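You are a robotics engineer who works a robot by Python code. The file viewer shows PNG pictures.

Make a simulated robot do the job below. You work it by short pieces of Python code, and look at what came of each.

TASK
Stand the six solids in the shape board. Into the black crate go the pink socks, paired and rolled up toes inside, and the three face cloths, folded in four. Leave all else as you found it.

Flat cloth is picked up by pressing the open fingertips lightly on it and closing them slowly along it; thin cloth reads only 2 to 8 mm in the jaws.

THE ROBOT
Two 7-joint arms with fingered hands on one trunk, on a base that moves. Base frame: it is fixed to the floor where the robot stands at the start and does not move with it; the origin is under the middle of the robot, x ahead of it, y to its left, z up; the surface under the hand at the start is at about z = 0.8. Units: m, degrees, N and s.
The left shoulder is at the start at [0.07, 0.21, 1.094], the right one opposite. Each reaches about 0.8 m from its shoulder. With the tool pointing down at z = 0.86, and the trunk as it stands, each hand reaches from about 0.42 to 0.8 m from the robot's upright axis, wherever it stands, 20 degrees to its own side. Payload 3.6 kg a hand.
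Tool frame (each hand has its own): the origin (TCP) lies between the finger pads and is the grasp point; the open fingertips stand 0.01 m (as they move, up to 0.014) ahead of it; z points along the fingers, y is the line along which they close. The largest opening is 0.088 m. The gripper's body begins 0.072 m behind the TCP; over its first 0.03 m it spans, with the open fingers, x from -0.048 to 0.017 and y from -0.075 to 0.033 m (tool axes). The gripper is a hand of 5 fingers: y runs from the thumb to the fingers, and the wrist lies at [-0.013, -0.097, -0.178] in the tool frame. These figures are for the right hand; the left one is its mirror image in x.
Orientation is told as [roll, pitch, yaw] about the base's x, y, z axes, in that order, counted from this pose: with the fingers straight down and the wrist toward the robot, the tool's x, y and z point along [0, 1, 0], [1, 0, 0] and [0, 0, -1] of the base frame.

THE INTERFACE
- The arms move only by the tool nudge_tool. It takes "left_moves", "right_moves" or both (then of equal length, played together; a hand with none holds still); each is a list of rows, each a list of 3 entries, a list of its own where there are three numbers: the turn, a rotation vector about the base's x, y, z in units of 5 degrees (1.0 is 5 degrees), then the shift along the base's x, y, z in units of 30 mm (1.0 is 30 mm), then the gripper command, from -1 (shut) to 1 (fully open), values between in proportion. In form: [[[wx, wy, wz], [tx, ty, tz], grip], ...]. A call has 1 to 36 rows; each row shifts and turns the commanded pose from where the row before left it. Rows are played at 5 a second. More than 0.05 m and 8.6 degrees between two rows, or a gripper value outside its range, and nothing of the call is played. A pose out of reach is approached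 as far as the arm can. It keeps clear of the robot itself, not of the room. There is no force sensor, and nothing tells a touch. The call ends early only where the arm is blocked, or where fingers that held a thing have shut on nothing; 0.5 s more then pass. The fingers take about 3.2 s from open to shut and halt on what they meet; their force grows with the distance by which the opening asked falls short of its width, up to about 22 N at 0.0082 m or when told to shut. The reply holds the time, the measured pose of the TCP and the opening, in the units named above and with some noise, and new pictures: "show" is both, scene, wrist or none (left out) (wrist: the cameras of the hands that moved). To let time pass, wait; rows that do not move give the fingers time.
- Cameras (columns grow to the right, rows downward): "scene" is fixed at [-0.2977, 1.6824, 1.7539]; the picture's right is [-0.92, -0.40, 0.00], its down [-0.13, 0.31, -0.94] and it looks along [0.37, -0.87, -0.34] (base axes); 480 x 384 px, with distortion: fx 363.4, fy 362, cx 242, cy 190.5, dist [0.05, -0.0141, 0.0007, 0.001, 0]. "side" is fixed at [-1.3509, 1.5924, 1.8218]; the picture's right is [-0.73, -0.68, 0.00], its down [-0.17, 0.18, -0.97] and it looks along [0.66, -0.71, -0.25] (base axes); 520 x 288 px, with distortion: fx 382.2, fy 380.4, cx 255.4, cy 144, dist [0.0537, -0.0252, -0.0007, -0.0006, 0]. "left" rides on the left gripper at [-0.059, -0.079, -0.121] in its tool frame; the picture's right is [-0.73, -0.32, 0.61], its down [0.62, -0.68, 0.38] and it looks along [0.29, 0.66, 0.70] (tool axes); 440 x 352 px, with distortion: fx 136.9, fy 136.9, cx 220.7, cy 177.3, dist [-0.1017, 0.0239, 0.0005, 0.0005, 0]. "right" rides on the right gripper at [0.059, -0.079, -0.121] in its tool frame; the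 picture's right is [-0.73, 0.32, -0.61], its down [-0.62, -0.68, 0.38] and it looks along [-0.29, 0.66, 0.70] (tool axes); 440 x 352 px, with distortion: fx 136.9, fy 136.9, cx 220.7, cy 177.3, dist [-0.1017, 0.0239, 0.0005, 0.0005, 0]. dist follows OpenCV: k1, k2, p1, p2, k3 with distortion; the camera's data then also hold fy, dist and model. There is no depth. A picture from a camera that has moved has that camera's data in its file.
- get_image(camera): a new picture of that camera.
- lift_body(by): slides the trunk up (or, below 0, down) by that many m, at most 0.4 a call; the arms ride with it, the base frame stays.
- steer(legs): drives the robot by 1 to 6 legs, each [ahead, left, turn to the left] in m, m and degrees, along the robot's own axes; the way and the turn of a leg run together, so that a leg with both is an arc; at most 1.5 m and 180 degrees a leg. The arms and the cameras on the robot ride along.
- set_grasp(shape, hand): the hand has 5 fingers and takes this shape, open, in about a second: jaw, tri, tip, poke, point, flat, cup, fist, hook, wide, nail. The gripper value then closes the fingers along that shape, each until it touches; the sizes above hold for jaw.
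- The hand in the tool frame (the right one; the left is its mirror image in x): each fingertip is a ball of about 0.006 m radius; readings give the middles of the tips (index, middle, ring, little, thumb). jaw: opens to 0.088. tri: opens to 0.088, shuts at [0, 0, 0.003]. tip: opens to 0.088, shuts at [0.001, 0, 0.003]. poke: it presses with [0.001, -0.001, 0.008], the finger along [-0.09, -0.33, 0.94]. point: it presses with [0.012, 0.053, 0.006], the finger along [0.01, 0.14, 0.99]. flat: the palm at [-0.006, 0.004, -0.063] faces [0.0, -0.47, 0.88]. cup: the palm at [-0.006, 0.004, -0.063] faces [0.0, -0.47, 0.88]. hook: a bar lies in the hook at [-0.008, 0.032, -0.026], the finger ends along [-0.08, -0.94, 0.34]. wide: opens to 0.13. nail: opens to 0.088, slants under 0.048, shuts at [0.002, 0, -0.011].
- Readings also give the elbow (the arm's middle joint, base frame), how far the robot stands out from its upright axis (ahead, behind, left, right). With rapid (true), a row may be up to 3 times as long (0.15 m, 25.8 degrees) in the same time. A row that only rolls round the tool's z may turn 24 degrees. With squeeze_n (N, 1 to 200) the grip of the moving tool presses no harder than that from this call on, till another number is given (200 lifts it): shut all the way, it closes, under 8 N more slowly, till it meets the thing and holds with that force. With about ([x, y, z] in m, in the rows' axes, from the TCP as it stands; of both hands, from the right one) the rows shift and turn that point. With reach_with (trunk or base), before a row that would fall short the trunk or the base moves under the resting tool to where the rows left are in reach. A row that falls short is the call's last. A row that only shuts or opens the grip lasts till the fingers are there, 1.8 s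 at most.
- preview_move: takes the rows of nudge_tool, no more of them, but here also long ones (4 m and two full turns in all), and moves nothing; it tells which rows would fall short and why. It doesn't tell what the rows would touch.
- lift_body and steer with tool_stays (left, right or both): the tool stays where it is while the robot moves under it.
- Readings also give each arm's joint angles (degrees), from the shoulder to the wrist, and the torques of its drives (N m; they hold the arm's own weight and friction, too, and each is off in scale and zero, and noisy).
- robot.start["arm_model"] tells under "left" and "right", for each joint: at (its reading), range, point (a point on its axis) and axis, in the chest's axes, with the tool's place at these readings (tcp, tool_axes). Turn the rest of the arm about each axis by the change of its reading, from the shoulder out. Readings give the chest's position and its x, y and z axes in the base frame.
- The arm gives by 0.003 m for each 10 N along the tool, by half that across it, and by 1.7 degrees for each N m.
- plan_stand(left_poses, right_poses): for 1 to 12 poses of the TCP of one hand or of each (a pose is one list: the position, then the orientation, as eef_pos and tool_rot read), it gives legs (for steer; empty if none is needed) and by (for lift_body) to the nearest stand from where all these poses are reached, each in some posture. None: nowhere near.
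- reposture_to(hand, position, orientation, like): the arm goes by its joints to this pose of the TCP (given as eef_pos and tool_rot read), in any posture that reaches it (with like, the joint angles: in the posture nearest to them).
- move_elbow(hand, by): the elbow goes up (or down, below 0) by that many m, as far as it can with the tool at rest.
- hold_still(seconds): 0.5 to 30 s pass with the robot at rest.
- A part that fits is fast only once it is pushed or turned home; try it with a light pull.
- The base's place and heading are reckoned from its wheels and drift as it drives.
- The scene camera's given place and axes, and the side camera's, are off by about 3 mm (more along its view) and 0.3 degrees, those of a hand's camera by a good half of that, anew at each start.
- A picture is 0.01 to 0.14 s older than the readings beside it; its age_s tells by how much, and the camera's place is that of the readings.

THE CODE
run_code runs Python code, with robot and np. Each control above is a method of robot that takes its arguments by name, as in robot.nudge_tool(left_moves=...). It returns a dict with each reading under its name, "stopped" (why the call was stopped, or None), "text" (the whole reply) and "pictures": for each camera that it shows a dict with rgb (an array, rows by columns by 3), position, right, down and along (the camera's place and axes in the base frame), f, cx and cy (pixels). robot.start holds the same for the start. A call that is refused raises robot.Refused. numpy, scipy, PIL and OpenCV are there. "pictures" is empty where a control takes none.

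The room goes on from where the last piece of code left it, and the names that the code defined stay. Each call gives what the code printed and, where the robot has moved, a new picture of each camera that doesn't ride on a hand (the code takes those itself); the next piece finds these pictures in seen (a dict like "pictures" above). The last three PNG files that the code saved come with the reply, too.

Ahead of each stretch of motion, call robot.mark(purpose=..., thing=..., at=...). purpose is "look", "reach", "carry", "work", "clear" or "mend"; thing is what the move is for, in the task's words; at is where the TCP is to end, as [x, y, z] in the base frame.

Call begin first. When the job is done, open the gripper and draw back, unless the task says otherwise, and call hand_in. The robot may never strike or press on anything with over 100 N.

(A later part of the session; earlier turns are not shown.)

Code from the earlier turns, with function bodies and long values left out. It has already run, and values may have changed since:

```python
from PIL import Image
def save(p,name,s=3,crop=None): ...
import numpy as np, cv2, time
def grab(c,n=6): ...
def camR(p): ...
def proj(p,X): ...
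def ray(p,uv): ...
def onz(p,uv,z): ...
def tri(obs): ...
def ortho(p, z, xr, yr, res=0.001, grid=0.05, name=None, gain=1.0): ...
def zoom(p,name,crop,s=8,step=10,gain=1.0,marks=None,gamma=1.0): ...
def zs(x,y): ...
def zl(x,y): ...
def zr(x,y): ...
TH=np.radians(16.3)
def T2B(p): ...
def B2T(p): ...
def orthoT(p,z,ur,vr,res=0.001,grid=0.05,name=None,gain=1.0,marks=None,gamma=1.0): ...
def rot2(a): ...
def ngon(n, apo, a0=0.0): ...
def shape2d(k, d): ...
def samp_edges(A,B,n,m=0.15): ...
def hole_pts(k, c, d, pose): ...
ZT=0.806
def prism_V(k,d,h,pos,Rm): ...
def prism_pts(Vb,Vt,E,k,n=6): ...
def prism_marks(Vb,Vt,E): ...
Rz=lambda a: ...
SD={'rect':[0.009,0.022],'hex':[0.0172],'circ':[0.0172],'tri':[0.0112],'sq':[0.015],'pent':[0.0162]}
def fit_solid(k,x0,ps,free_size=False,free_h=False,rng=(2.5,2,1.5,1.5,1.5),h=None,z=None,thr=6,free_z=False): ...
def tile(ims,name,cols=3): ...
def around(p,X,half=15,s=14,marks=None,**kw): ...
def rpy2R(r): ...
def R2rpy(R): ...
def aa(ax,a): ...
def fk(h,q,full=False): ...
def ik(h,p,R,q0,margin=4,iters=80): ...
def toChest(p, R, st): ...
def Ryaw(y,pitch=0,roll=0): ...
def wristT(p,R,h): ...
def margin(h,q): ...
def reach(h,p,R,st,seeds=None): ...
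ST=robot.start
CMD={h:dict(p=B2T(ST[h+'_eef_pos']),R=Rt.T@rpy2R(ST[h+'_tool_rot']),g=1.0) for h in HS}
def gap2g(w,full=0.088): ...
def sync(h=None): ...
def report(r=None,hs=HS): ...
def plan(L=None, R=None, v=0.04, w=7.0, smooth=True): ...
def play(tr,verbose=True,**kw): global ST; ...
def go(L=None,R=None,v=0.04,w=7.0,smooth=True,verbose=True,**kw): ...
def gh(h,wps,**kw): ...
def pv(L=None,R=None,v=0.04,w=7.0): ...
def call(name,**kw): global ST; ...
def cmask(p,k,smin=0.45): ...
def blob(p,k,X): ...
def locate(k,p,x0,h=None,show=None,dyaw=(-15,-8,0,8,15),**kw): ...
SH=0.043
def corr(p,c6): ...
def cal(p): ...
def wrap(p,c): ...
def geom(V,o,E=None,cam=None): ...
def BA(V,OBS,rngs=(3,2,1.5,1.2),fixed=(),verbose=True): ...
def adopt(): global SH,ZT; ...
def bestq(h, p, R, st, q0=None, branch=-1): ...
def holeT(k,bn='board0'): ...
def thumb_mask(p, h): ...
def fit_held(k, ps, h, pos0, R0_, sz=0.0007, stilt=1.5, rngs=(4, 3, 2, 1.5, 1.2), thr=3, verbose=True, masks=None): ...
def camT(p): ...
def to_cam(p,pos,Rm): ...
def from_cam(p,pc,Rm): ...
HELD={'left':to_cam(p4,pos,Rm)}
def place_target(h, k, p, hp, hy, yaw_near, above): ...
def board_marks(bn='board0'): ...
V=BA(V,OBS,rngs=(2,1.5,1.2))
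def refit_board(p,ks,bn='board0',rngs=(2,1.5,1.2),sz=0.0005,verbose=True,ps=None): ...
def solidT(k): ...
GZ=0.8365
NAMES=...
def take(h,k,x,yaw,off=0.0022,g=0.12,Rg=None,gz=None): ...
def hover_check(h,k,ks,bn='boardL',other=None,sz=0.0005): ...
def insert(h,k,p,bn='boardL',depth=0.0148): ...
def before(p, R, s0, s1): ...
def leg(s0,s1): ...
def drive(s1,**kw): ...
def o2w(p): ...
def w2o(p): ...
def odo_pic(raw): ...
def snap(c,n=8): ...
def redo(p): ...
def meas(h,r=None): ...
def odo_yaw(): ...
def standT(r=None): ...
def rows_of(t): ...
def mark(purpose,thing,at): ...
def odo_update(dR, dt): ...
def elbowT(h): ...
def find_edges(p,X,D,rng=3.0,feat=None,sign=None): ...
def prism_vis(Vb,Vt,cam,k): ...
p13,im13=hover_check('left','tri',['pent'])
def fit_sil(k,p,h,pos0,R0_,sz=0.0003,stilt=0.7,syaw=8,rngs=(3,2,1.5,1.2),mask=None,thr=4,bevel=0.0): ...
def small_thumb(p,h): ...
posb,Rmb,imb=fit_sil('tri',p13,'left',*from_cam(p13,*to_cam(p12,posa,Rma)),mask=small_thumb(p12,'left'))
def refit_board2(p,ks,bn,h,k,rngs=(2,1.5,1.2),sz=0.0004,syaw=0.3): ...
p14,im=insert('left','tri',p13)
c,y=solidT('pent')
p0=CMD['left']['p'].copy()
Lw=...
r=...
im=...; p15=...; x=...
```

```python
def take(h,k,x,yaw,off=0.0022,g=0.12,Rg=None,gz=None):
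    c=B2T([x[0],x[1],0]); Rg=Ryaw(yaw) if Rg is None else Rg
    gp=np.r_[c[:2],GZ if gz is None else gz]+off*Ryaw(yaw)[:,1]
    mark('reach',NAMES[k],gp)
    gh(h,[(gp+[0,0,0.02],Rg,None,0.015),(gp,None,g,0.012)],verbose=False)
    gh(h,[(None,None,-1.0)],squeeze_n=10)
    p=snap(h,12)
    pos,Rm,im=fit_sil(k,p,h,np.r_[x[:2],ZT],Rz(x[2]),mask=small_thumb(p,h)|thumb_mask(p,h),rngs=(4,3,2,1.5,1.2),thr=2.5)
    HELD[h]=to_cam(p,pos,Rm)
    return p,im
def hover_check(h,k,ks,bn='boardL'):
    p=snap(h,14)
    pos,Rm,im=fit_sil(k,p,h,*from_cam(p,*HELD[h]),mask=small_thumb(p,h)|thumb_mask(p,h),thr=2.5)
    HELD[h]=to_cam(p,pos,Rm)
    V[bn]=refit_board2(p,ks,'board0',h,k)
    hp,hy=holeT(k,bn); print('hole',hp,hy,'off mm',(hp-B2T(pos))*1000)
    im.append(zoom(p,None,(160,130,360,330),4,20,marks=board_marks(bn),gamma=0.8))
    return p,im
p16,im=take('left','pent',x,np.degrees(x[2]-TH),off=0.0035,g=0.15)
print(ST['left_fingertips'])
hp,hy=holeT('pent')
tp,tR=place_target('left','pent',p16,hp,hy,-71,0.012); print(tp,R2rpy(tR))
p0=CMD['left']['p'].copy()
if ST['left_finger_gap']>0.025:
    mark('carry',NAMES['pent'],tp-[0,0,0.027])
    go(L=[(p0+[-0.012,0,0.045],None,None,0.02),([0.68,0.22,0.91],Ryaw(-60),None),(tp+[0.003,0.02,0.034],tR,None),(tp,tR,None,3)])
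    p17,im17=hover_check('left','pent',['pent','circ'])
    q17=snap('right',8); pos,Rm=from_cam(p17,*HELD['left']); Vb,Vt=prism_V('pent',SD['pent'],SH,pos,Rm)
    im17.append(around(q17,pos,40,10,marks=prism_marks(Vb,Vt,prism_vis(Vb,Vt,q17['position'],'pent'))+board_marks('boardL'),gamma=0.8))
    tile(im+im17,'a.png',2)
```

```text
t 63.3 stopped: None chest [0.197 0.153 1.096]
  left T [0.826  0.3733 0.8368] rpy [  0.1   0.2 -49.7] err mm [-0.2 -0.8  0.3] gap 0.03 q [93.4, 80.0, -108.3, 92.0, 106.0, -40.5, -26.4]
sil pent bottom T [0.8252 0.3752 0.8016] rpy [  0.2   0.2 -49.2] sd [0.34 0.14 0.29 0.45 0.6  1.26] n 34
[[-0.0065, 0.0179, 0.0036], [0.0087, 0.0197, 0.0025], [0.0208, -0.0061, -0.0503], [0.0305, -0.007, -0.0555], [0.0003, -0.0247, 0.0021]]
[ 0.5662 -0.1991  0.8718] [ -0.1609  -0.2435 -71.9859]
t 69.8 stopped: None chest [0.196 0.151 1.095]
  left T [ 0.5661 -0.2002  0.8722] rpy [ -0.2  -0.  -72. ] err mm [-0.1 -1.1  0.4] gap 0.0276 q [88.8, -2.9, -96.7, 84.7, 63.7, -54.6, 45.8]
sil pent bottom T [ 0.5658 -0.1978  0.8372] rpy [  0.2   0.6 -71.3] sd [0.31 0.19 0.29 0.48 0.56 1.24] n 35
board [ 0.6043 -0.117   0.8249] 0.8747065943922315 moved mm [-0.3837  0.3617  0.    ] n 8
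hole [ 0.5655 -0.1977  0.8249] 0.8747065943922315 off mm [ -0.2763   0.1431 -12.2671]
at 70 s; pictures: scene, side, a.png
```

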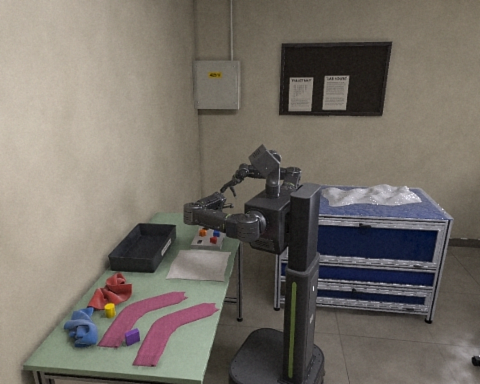

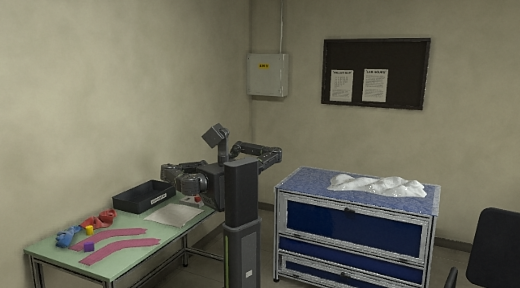

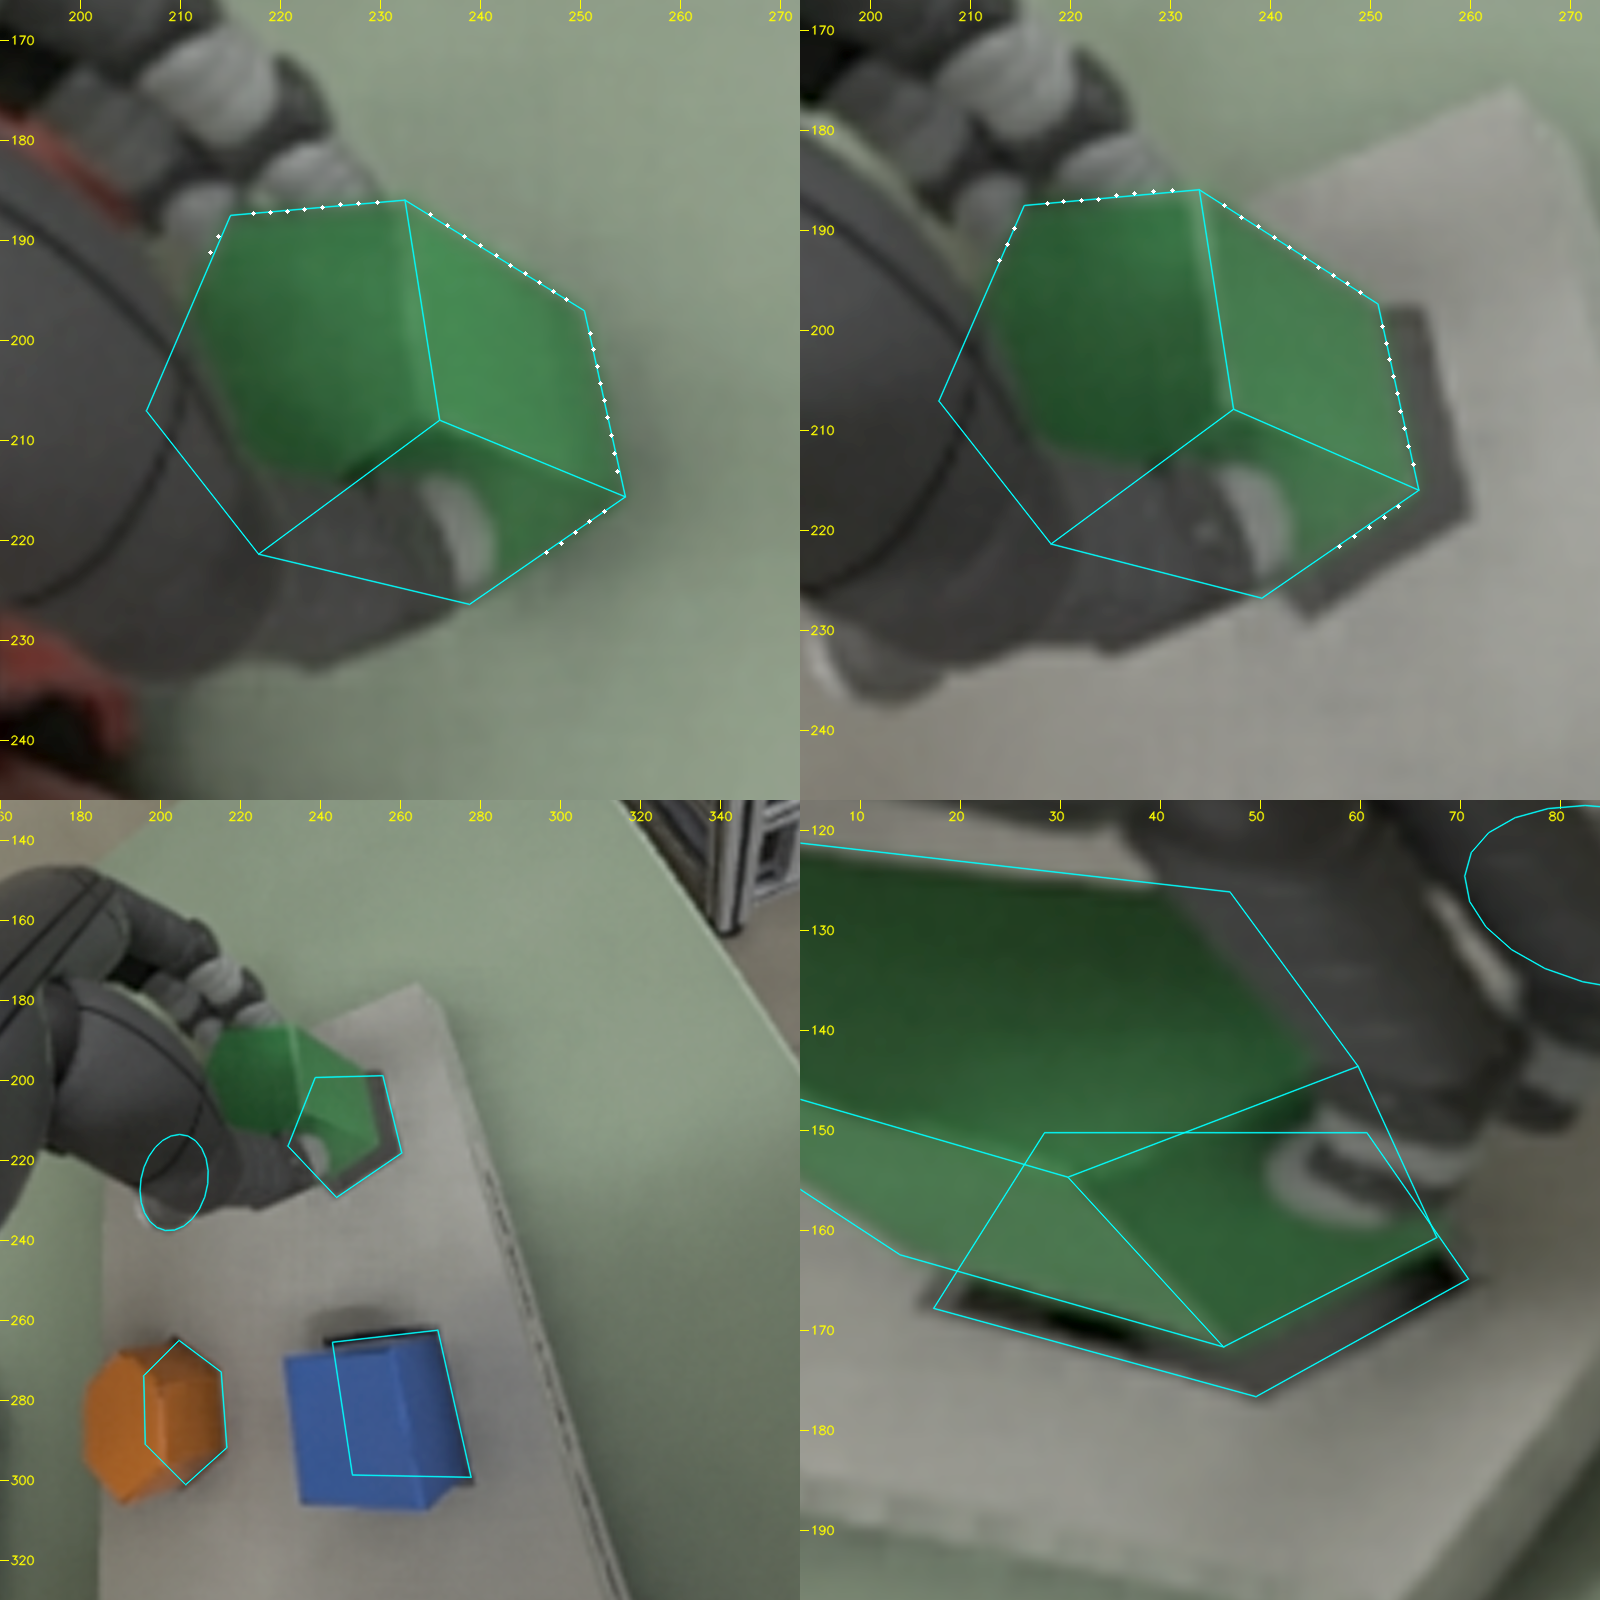

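```python
p18,im=insert('left','pent',p17)
q18=snap('right',6); pos,Rm=from_cam(p18,*HELD['left']); Vb,Vt=prism_V('pent',SD['pent'],SH,pos,Rm)
im.append(around(q18,pos+[0,0,0.02],40,10,marks=prism_marks(Vb,Vt,prism_vis(Vb,Vt,q18['position'],'pent')),gamma=0.8))
tile(im,'a.png',2)
```

```text
corr [-0.2627  0.5313 -8.2425] [ -0.3669  -0.8419 -71.7894]
t 71.8 stopped: None chest [0.196 0.151 1.094]
  left T [ 0.566  -0.1996  0.845 ] rpy [ -0.5  -0.8 -72.1] err mm [ 0.  -1.   0.2] gap 0.028 q [80.4, -2.1, -92.3, 84.6, 55.9, -57.1, 43.5]
bottom by hand [ 0.5658 -0.1976  0.81  ] hole [ 0.5655 -0.1977  0.8249]
at 72 s; pictures: scene, side, a.png
```

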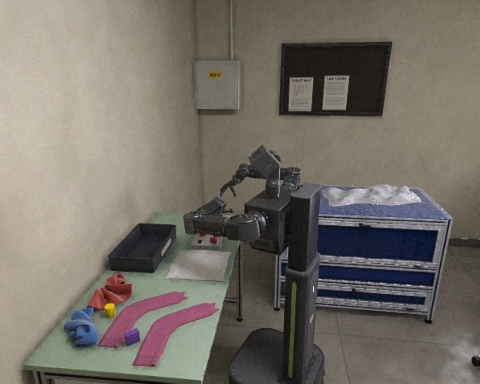

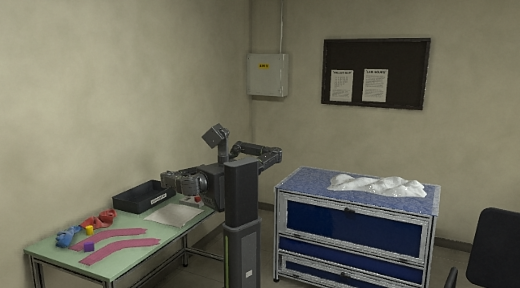

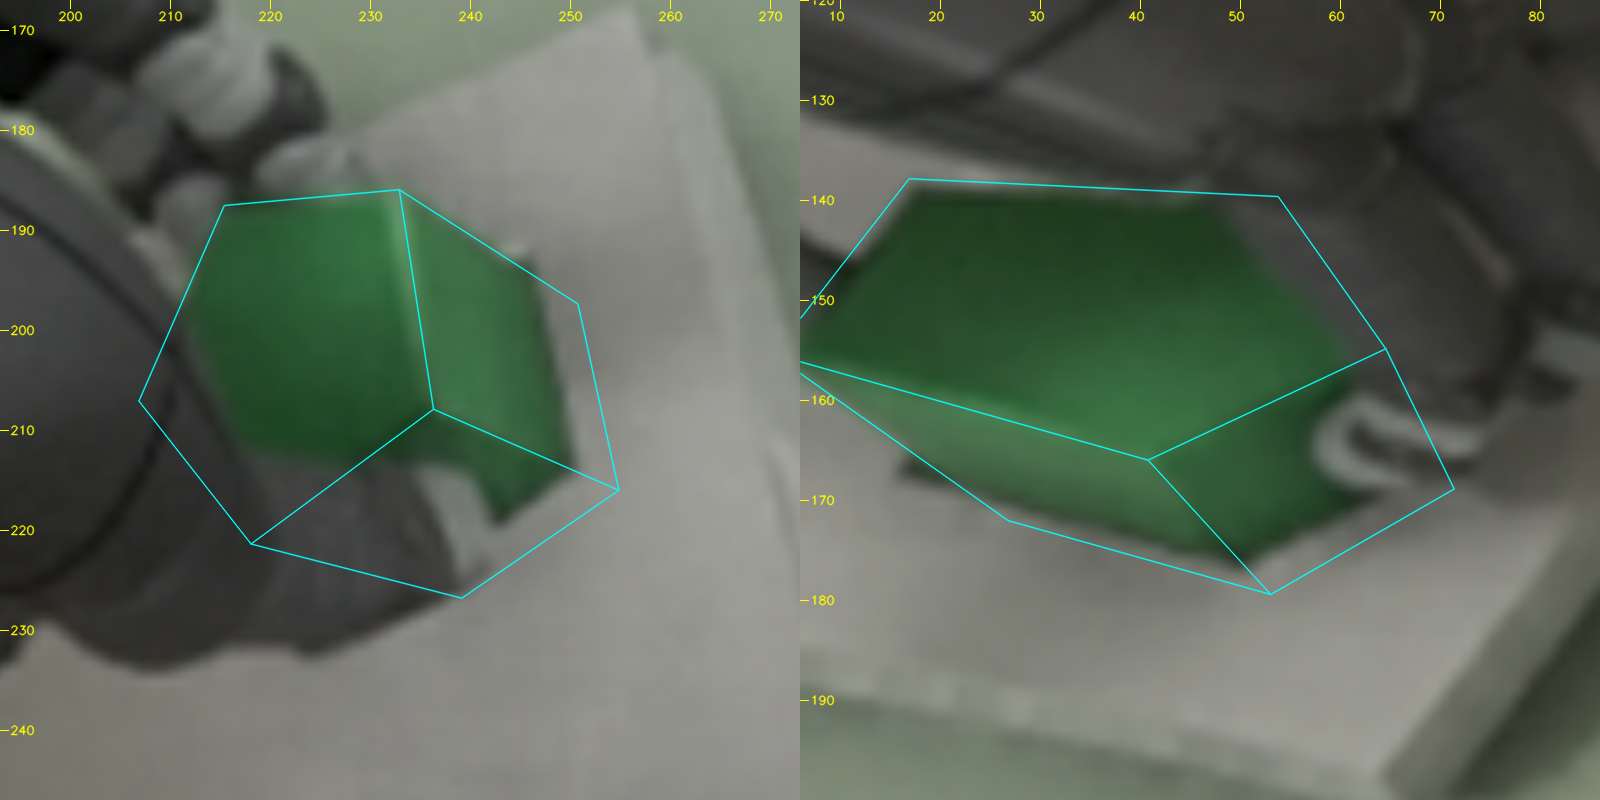

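```python
c,y=solidT('circ'); y=-5
p0=CMD['left']['p'].copy()
Lw=[(p0+[0,0.0,0.045],None,None,0.02),([0.70,0.27,0.915],Ryaw(-40),0.2),([c[0]-0.01,c[1]-0.01,0.90],Ryaw(y),0.2),([c[0]-0.003,c[1],0.885],None,None,1)]
r=pv(L=Lw+[([c[0],c[1],GZ],None,None),([c[0],c[1],0.89],None,None),([0.70,0.2,0.905],Ryaw(-35),None),([0.647,-0.198,0.90],Ryaw(-60),None),([0.647,-0.198,0.845],None,None)])
if 'every row is in reach' in r['text']:
    mark('clear',NAMES['pent'],p0+[0,0,0.045])
    go(L=[(None,None,0.12)],verbose=False)
    mark('reach',NAMES['circ'],[c[0],c[1],GZ])
    go(L=Lw)
    p19=snap('left',10)
    x,im=locate('circ',p19,V['s0_circ'],show='b.png')
    zoom(p19,'a.png',(0,0,440,352),3,20,gamma=0.8); print(elbowT('left'))
```

```text
54 rows: every row is in reach
left fingertips at the last pose, as now bent (base frame): [[0.678, -0.034, 0.842], [0.69, -0.025, 0.842], [0.683, 0.001, 0.9], [0.689, 0.009, 0.904], [0.653, -0.001, 0.842]]
t 80.2 stopped: None chest [0.196 0.153 1.093]
  left T [0.8551 0.5683 0.8848] rpy [ 0.  -0.2 -5. ] err mm [ 0.3 -0.4 -0.2] gap 0.0536 q [76.4, 91.2, -82.3, 80.8, 87.2, -47.1, 6.6]
circ T [0.8575 0.5687] yaw -16.0 [0.0429 0.8015 0.0183] score 0.77
[0.4669 0.6111 1.092 ]
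at 80 s; pictures: scene, side, b.png, a.png
```

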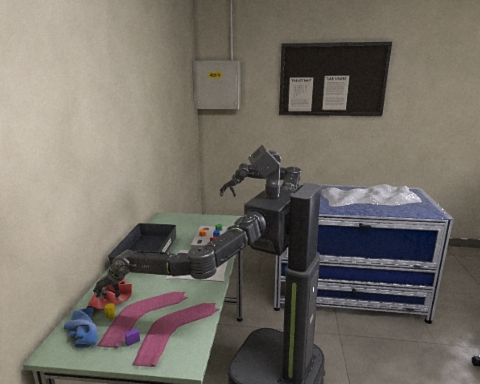

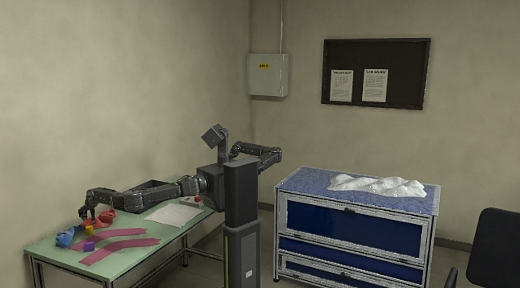

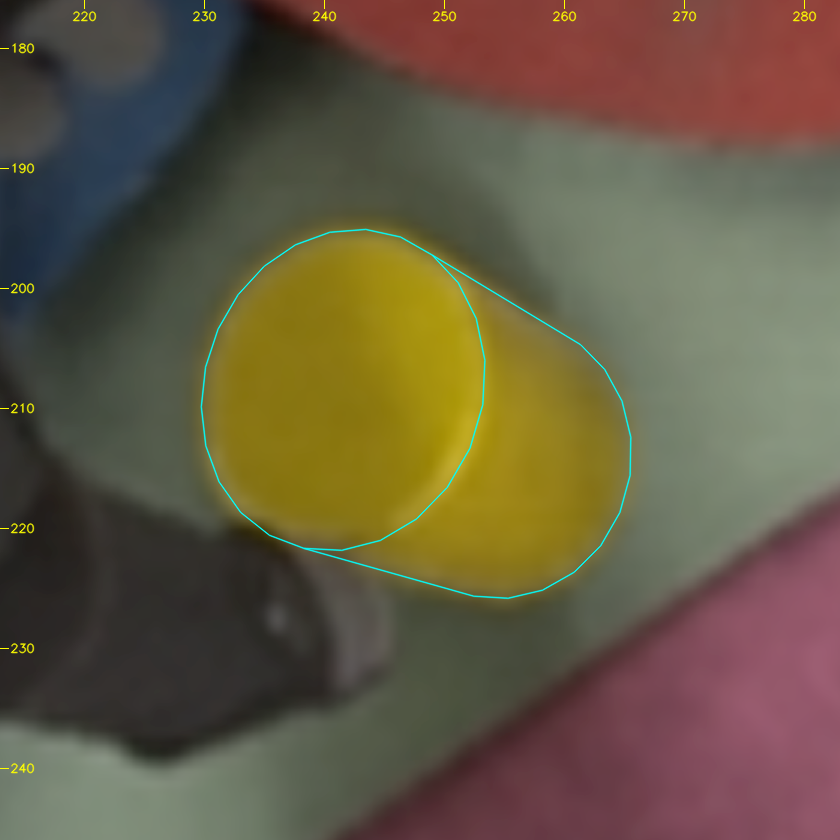

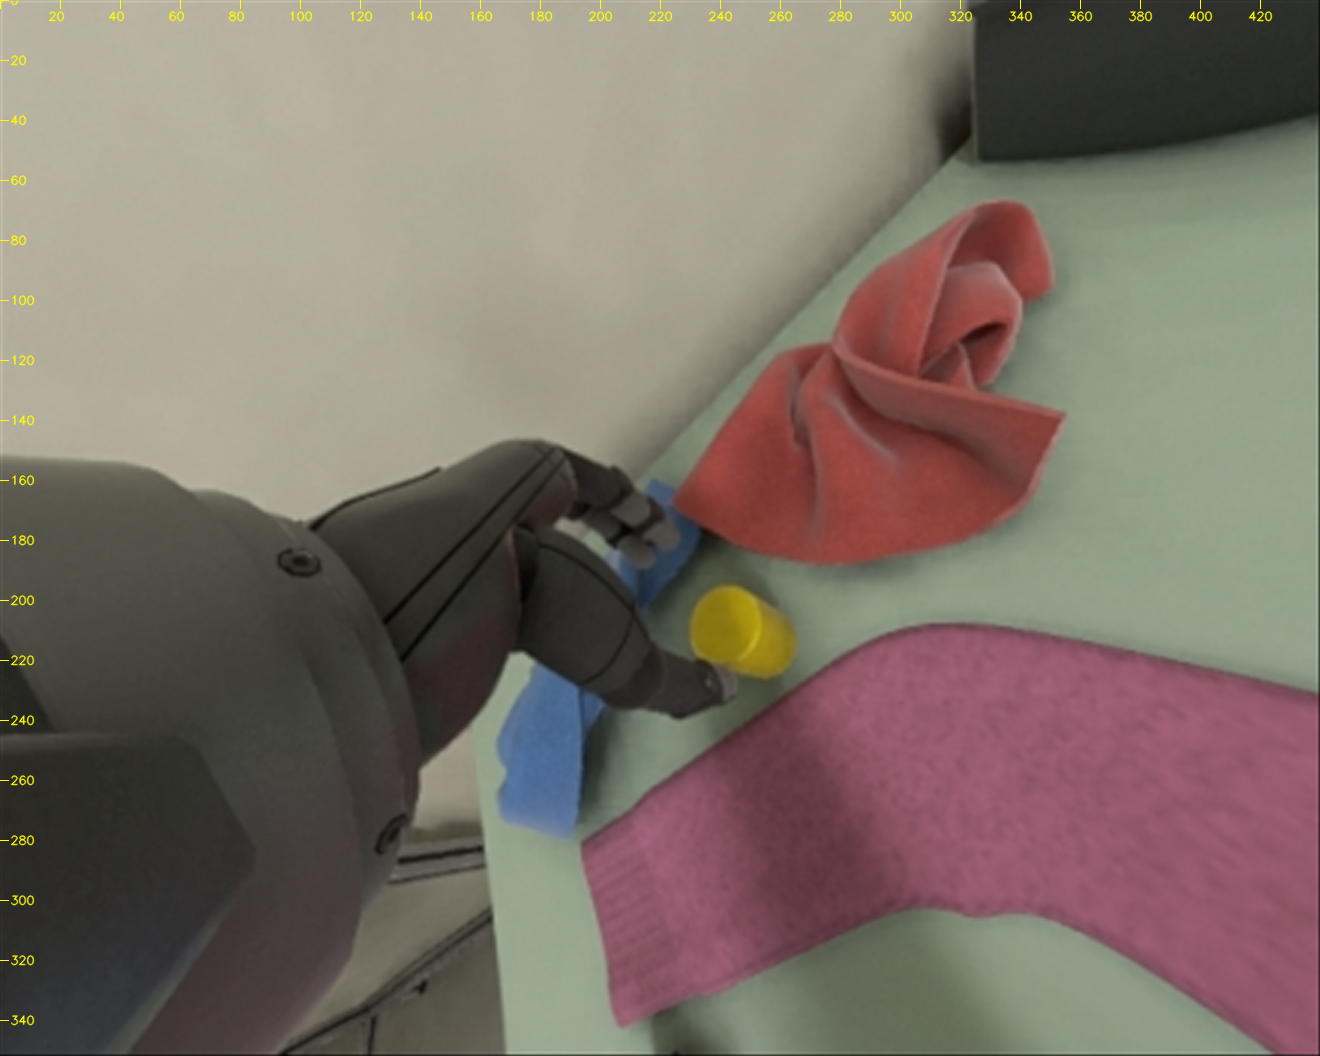

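```python
p20,im=take('left','circ',x,-5,off=0.002,g=0.12)
print(ST['left_fingertips'])
hp,hy=holeT('circ')
tp,tR=place_target('left','circ',p20,hp,hy,-60,0.012); print(tp,R2rpy(tR))
p0=CMD['left']['p'].copy()
if ST['left_finger_gap']>0.025:
    mark('carry',NAMES['circ'],tp-[0,0,0.027])
    go(L=[(p0+[-0.012,0,0.045],None,None,0.02),([0.70,0.25,0.91],Ryaw(-33),None),(tp+[0.003,0.015,0.036],tR,None),(tp,tR,None,3)])
    p21,im21=hover_check('left','circ',['circ','rect'])
    q21=snap('right',8); pos,Rm=from_cam(p21,*HELD['left']); Vb,Vt=prism_V('circ',SD['circ'],SH,pos,Rm)
    im21.append(around(q21,pos,40,10,marks=prism_marks(Vb,Vt,prism_vis(Vb,Vt,q21['position'],'circ'))+board_marks('boardL'),gamma=0.8))
    tile(im+im21,'a.png',2)
```

```text
t 83.6 stopped: None chest [0.196 0.154 1.093]
  left T [0.8594 0.5682 0.836 ] rpy [ 0.  -0.2 -5. ] err mm [-0.1 -0.3 -0.5] gap 0.0308 q [71.3, 88.7, -85.6, 77.7, 88.8, -38.8, 6.2]
sil circ bottom T [0.858  0.5691 0.8015] rpy [  0.1   0.  -16. ] sd [0.31 0.27 0.29 0.55 0.58 0.01] n 24
[[-0.008, 0.0191, 0.003], [0.0074, 0.0201, 0.0025], [0.0214, -0.0055, -0.0517], [0.0297, -0.0067, -0.0555], [0.0009, -0.0229, 0.0021]]
[ 0.6461 -0.1981  0.8719] [ -0.0701   0.001  -60.    ]
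t 90.1 stopped: None chest [0.196 0.151 1.096]
  left T [ 0.646  -0.1998  0.872 ] rpy [ -0.1   0.  -59.9] err mm [-0.1 -1.7  0.1] gap 0.0296 q [83.6, -2.4, -89.9, 73.3, 59.4, -59.4, 43.3]
sil circ bottom T [ 0.6464 -0.1986  0.8377] rpy [ -0.2   0.3 -70.8] sd [0.35 0.17 0.29 0.47 0.62 0.01] n 24
board [ 0.6043 -0.1167  0.8248] 0.8837184298468507 moved mm [-0.3279  0.6249 -0.0572] n 11
hole [ 0.6455 -0.1962  0.8248] 0.8837184298468507 off mm [ -0.8378   2.4102 -12.8595]
at 90 s; pictures: scene, side, a.png
```

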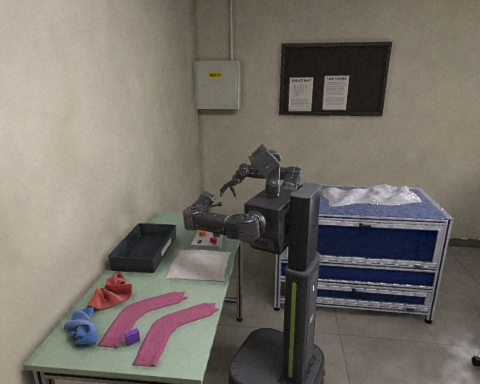

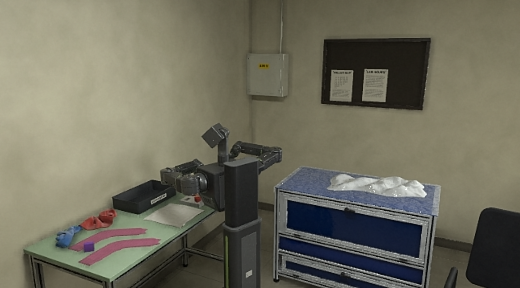

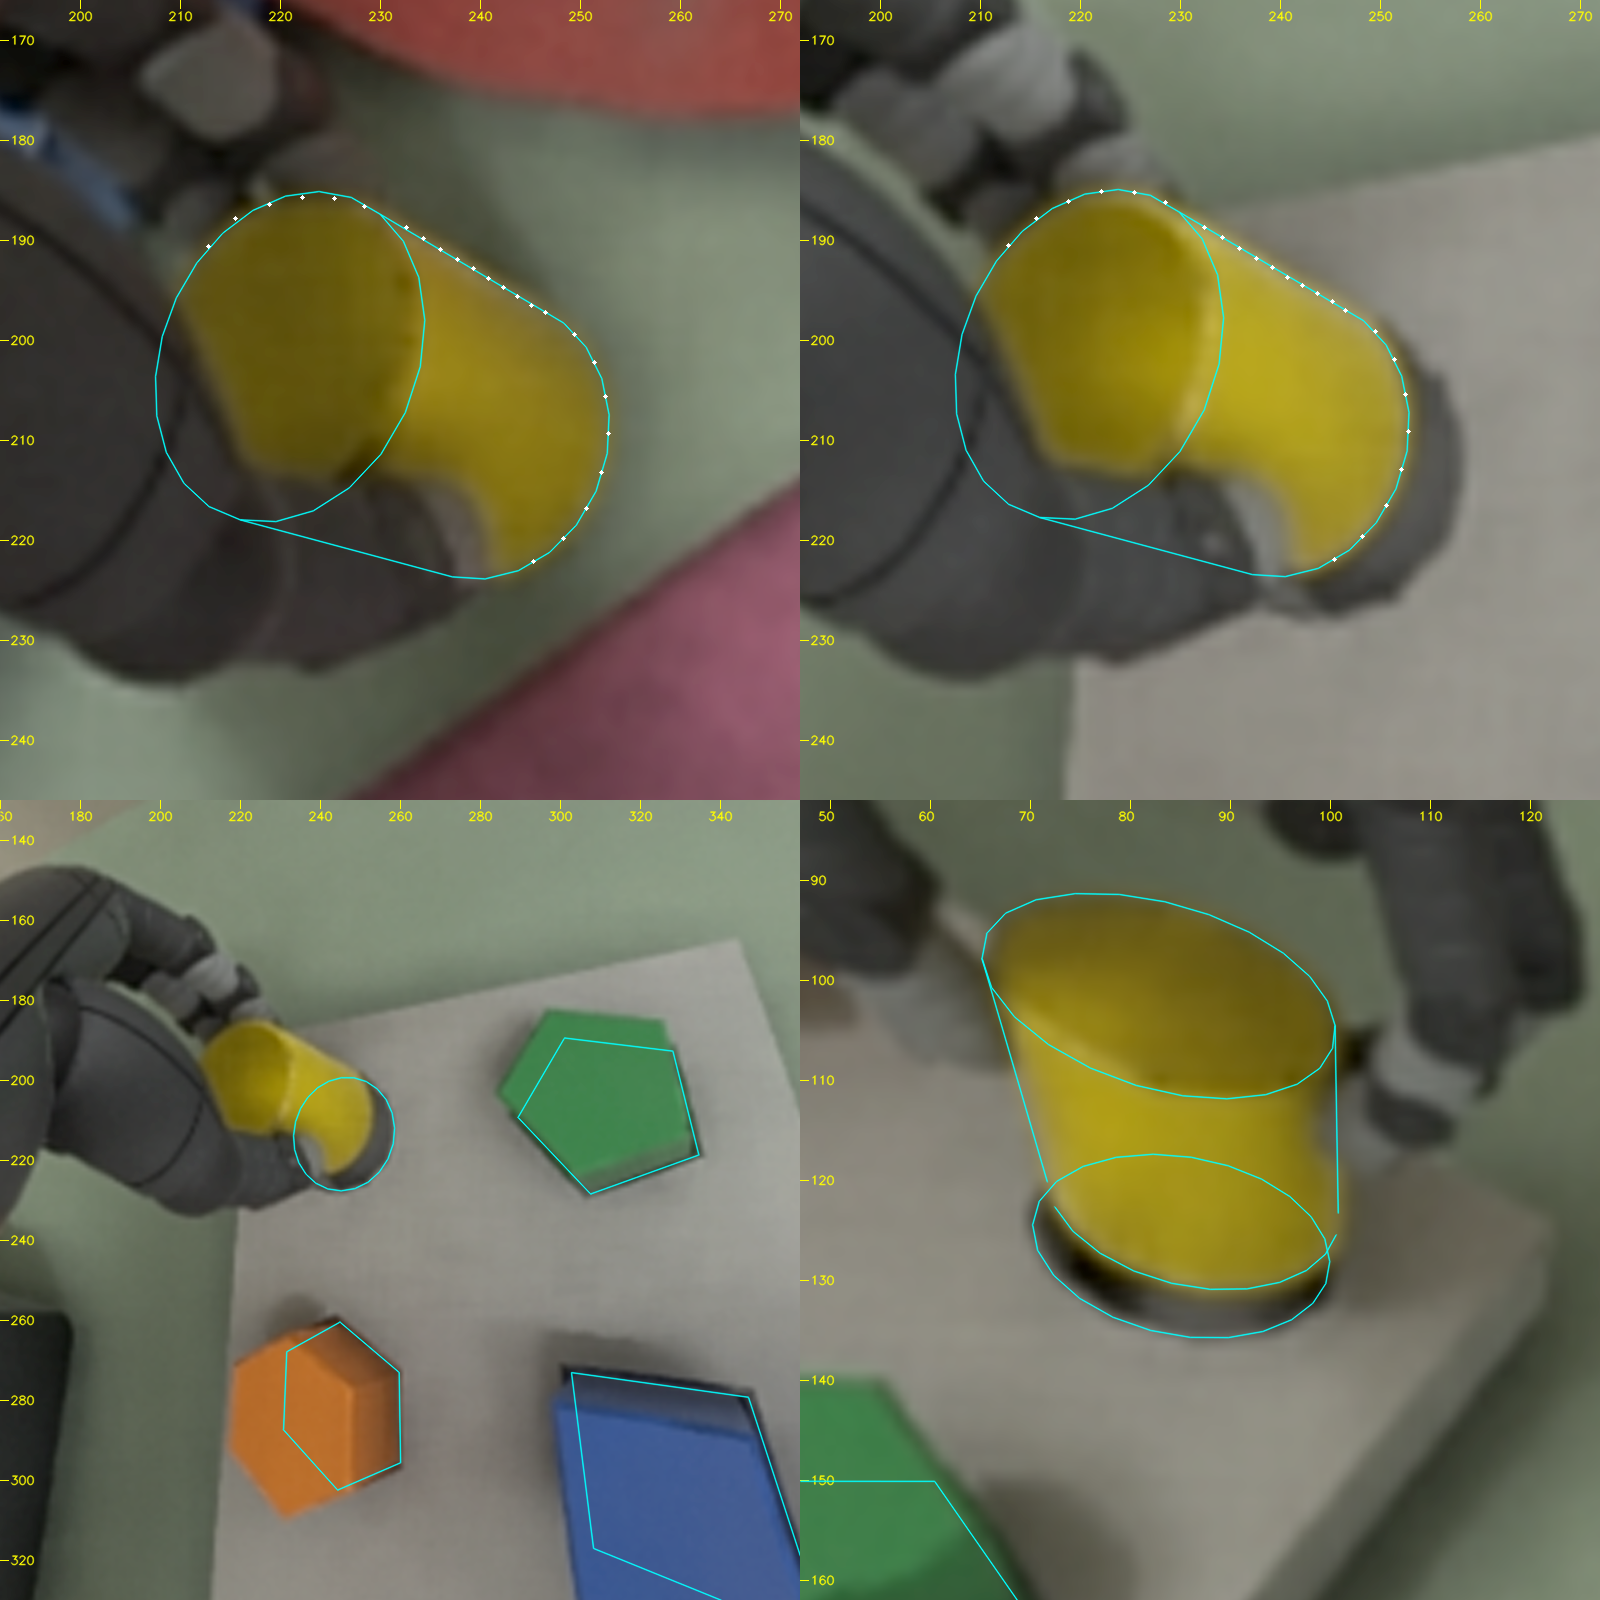

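```python
p22,im=insert('left','circ',p21)
q22=snap('right',6); pos,Rm=from_cam(p22,*HELD['left']); Vb,Vt=prism_V('circ',SD['circ'],SH,pos,Rm)
im.append(around(q22,pos+[0,0,0.02],40,10,marks=prism_marks(Vb,Vt,prism_vis(Vb,Vt,q22['position'],'circ')),gamma=0.8))
tile(im,'a.png',2)
c,y=solidT('rect'); y=y-180
p0=CMD['left']['p'].copy()
Lw=[(p0+[0,0.0,0.045],None,None,0.02),([0.69,0.3,0.915],Ryaw(-45),0.0),([c[0]-0.0,c[1]-0.01,0.90],Ryaw(y),-0.05),([c[0]-0.0,c[1],0.885],None,None,1)]
r=pv(L=Lw+[([c[0],c[1],GZ],None,None),([c[0],c[1],0.89],None,None),([0.68,0.35,0.905],Ryaw(-25),None),([0.646,-0.036,0.90],Ryaw(1),None),([0.646,-0.036,0.845],None,None)])
```

```text
corr [-0.9849  2.5327 -8.8571] [  0.0404  -0.2989 -60.0007]
t 92.0 stopped: None chest [0.196 0.151 1.096]
  left T [ 0.6456 -0.1968  0.8441] rpy [ -0.1   0.  -59.9] err mm [ 0.4 -1.2 -0.1] gap 0.0288 q [80.7, -2.0, -91.4, 73.2, 56.5, -57.3, 44.2]
bottom by hand [ 0.6459 -0.1956  0.8097] hole [ 0.6455 -0.1962  0.8248]
52 rows: every row is in reach
left fingertips at the last pose, as now bent (base frame): [[0.646, 0.137, 0.841], [0.643, 0.153, 0.842], [0.615, 0.158, 0.9], [0.612, 0.168, 0.904], [0.604, 0.131, 0.842]]
at 92 s; pictures: scene, side, a.png
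```

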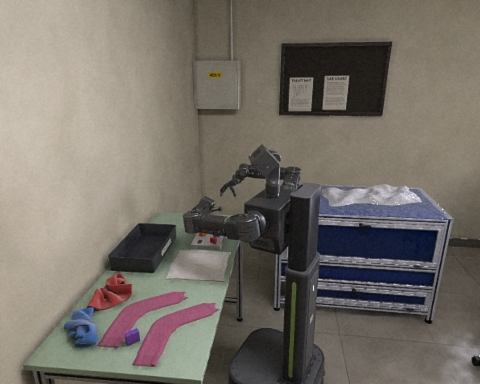

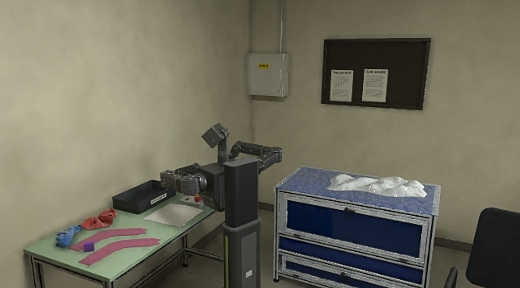

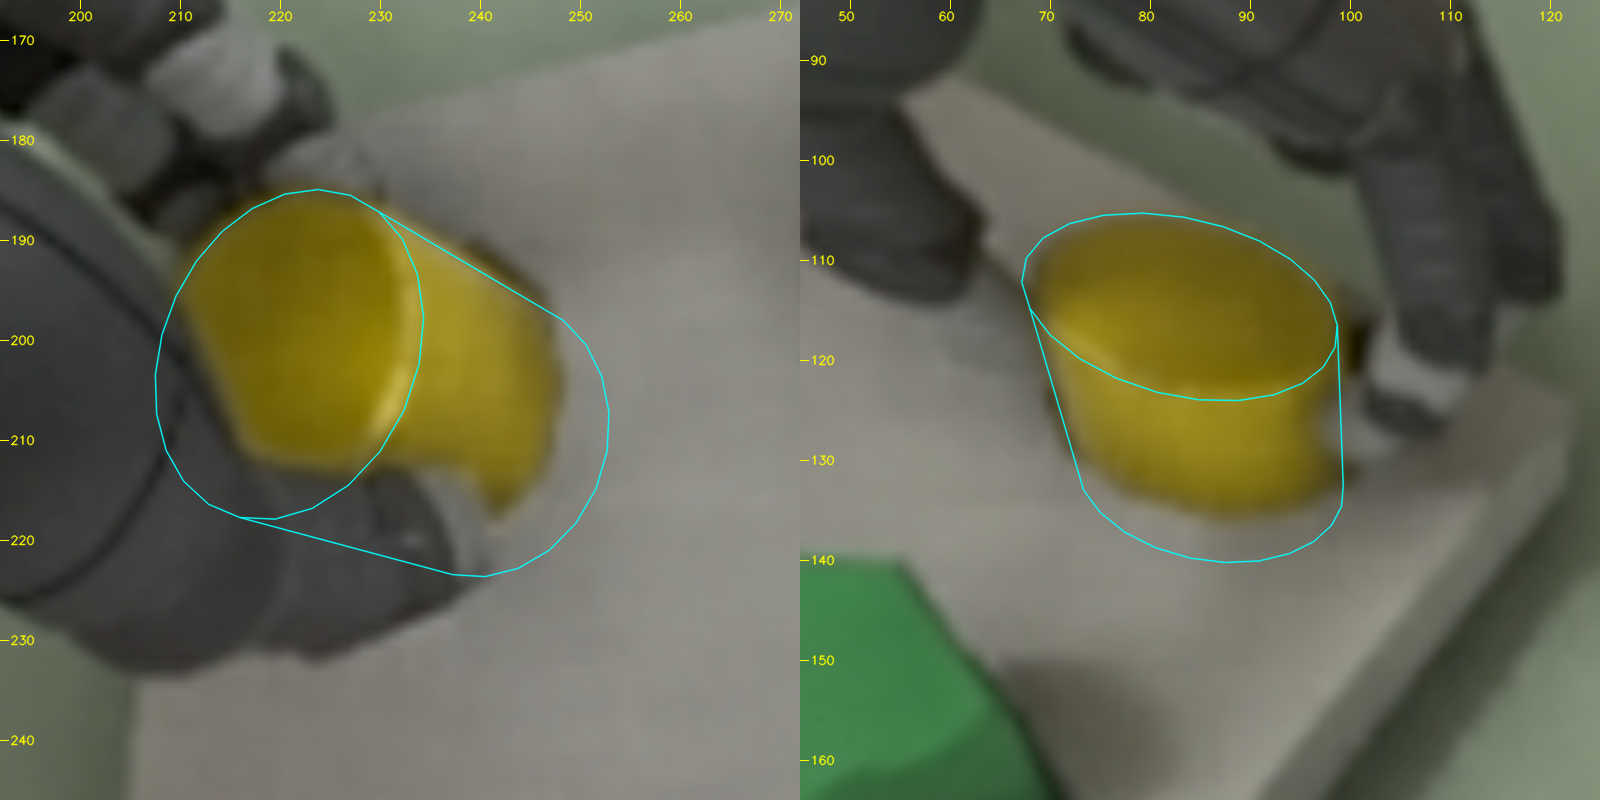

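```python
mark('clear',NAMES['circ'],p0+[0,0,0.045])
go(L=[(None,None,0.12)],verbose=False)
mark('reach',NAMES['rect'],[c[0],c[1],GZ])
go(L=Lw)
p23=snap('left',10)
x,im=locate('rect',p23,V['s0_rect'],show='b.png',dyaw=(-4,0,4))
locate('rect',p23,x,dyaw=(0,),free_size=True)
zoom(p23,'a.png',(0,0,440,352),3,20,gamma=0.8); print(elbowT('left'))
```

```text
t 100.8 stopped: None chest [0.196 0.154 1.092]
  left T [0.7103 0.6968 0.8846] rpy [ -0.2   0.1 -46.3] err mm [-0.4 -0.8 -0.4] gap 0.0416 q [93.3, 104.8, -97.9, 60.9, 127.4, -74.5, -76.3]
rect T [0.7105 0.6974] yaw 134.5 [0.0429 0.8015 0.0104 0.0226] score 0.61
rect T [0.7102 0.6975] yaw 133.9 [0.0429 0.8015 0.0099 0.0228] score 0.68
[0.3973 0.6333 1.086 ]
at 101 s; pictures: scene, side, b.png, a.png
```

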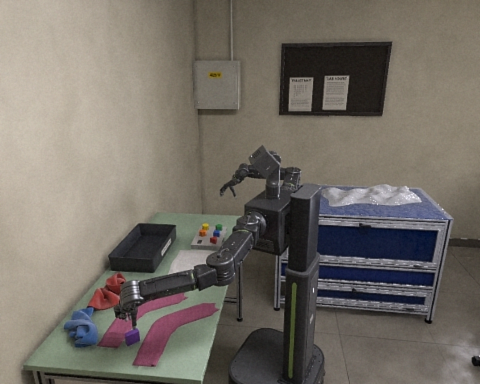

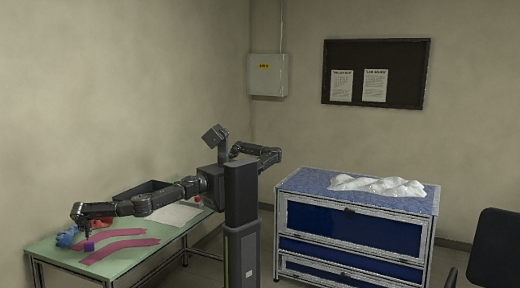

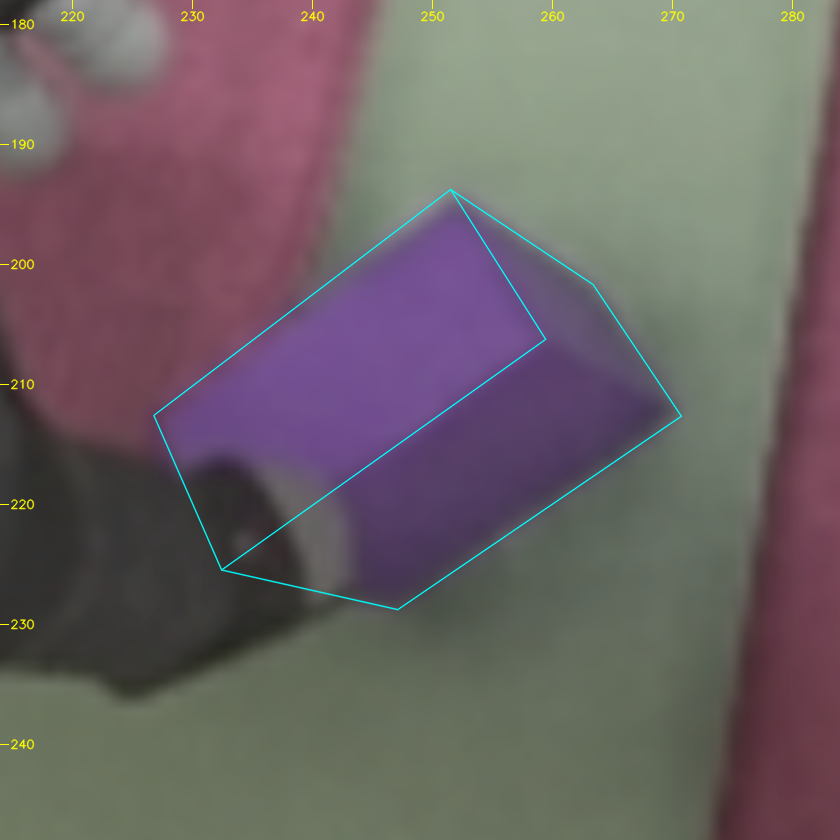

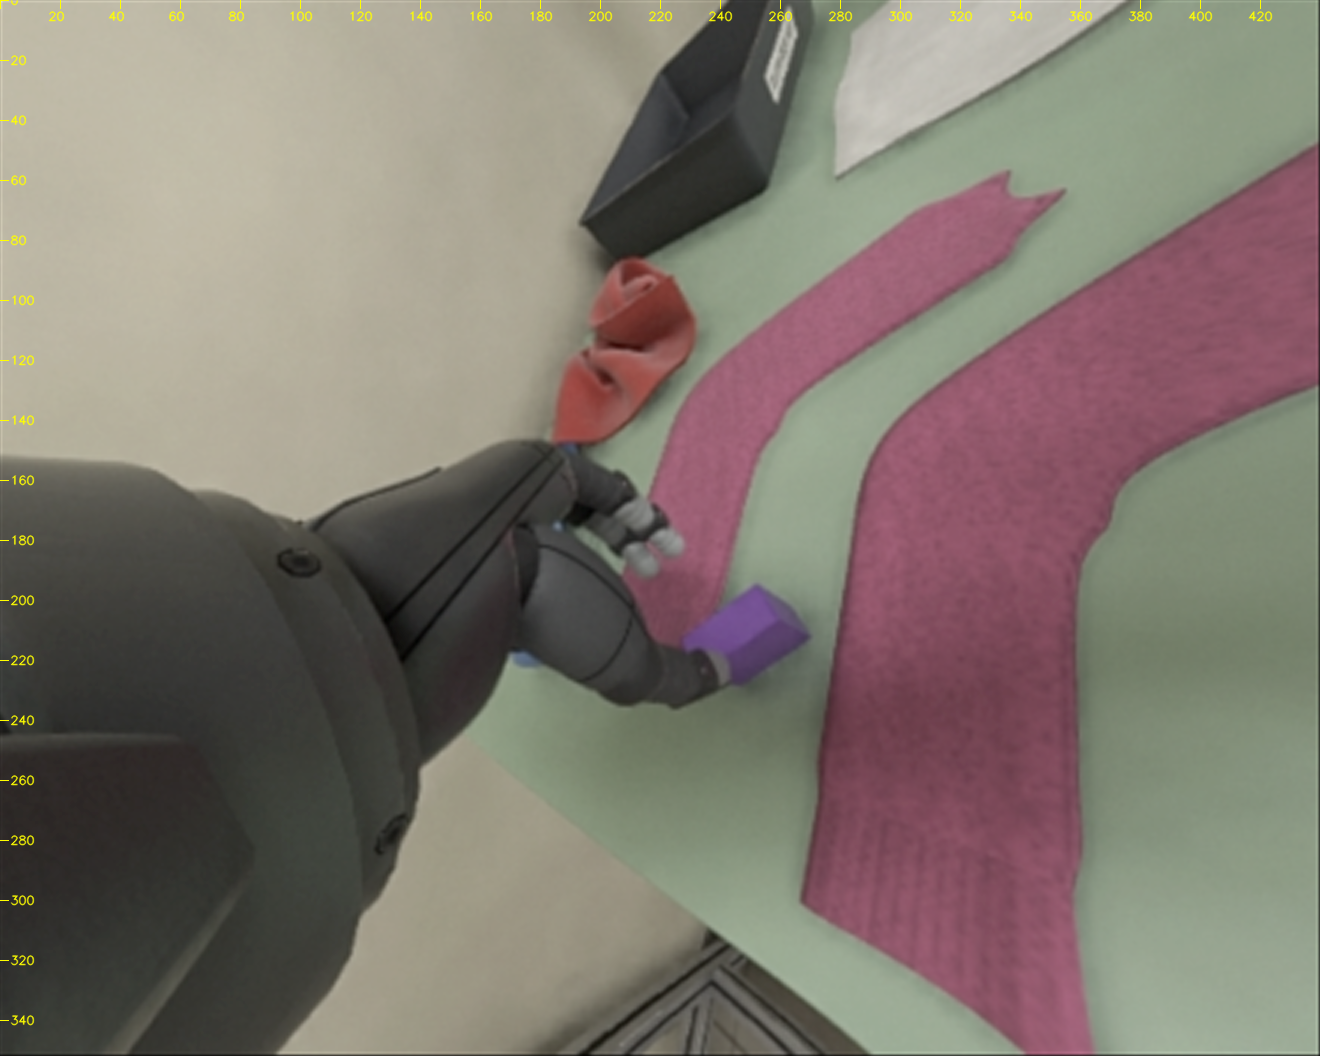

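```python
SD['rect']=[0.0098,0.0228]
x[2]=TH+np.radians(134.0)
p24,im=take('left','rect',x,-46.0,off=0.002,g=-0.2)
print(ST['left_fingertips'])
hp,hy=holeT('rect')
tp,tR=place_target('left','rect',p24,hp,hy,0,0.012); print(tp,R2rpy(tR))
p0=CMD['left']['p'].copy()
if ST['left_finger_gap']>0.01:
    mark('carry',NAMES['rect'],tp-[0,0,0.027])
    go(L=[(p0+[-0.004,-0.004,0.045],None,None,0.02),([0.68,0.35,0.905],Ryaw(-25),None),(tp+[0.001,0.02,0.02],tR,None),(tp,tR,None,2)])
    p25,im25=hover_check('left','rect',['rect'])
    tile(im+im25,'a.png',2)
```

```text
t 104.3 stopped: None chest [0.196 0.154 1.092]
  left T [0.7115 0.6953 0.8363] rpy [ -0.2   0.1 -46.3] err mm [-0.4 -0.7 -0.2] gap 0.0156 q [93.4, 102.9, -108.9, 59.0, 135.4, -67.6, -82.8]
sil rect bottom T [0.7112 0.697  0.8016] rpy [  0.   -0.8 131.6] sd [0.36 0.2  0.29 0.52 0.5  1.22] n 34
[[-0.0086, 0.012, 0.0036], [0.0083, 0.0129, 0.0036], [0.0205, -0.0058, -0.0512], [0.0311, -0.0075, -0.0557], [-0.0009, -0.0163, 0.0023]]
[ 0.6448 -0.037   0.8718] [-0.0081 -0.7519  3.252 ]
t 110.6 stopped: None chest [0.196 0.151 1.094]
  left T [ 0.6445 -0.0376  0.8716] rpy [-0.2 -0.8  3.2] err mm [-0.3 -0.6 -0.2] gap 0.0148 q [116.4, -0.4, -124.5, 104.0, 75.9, -72.8, 129.5]
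sil rect bottom T [ 0.6426 -0.0368  0.8369] rpy [   0.1   -0.1 -179.6] sd [0.28 0.28 0.29 0.49 0.46 1.22] n 34
board [ 0.604  -0.1178  0.8249] 0.8733302136735367 moved mm [-0.613  -0.4777 -0.    ] n 8
hole [ 0.6428 -0.0372  0.8249] 0.8733302136735367 off mm [  0.1917  -0.3441 -12.0572]
at 111 s; pictures: scene, side, a.png
```

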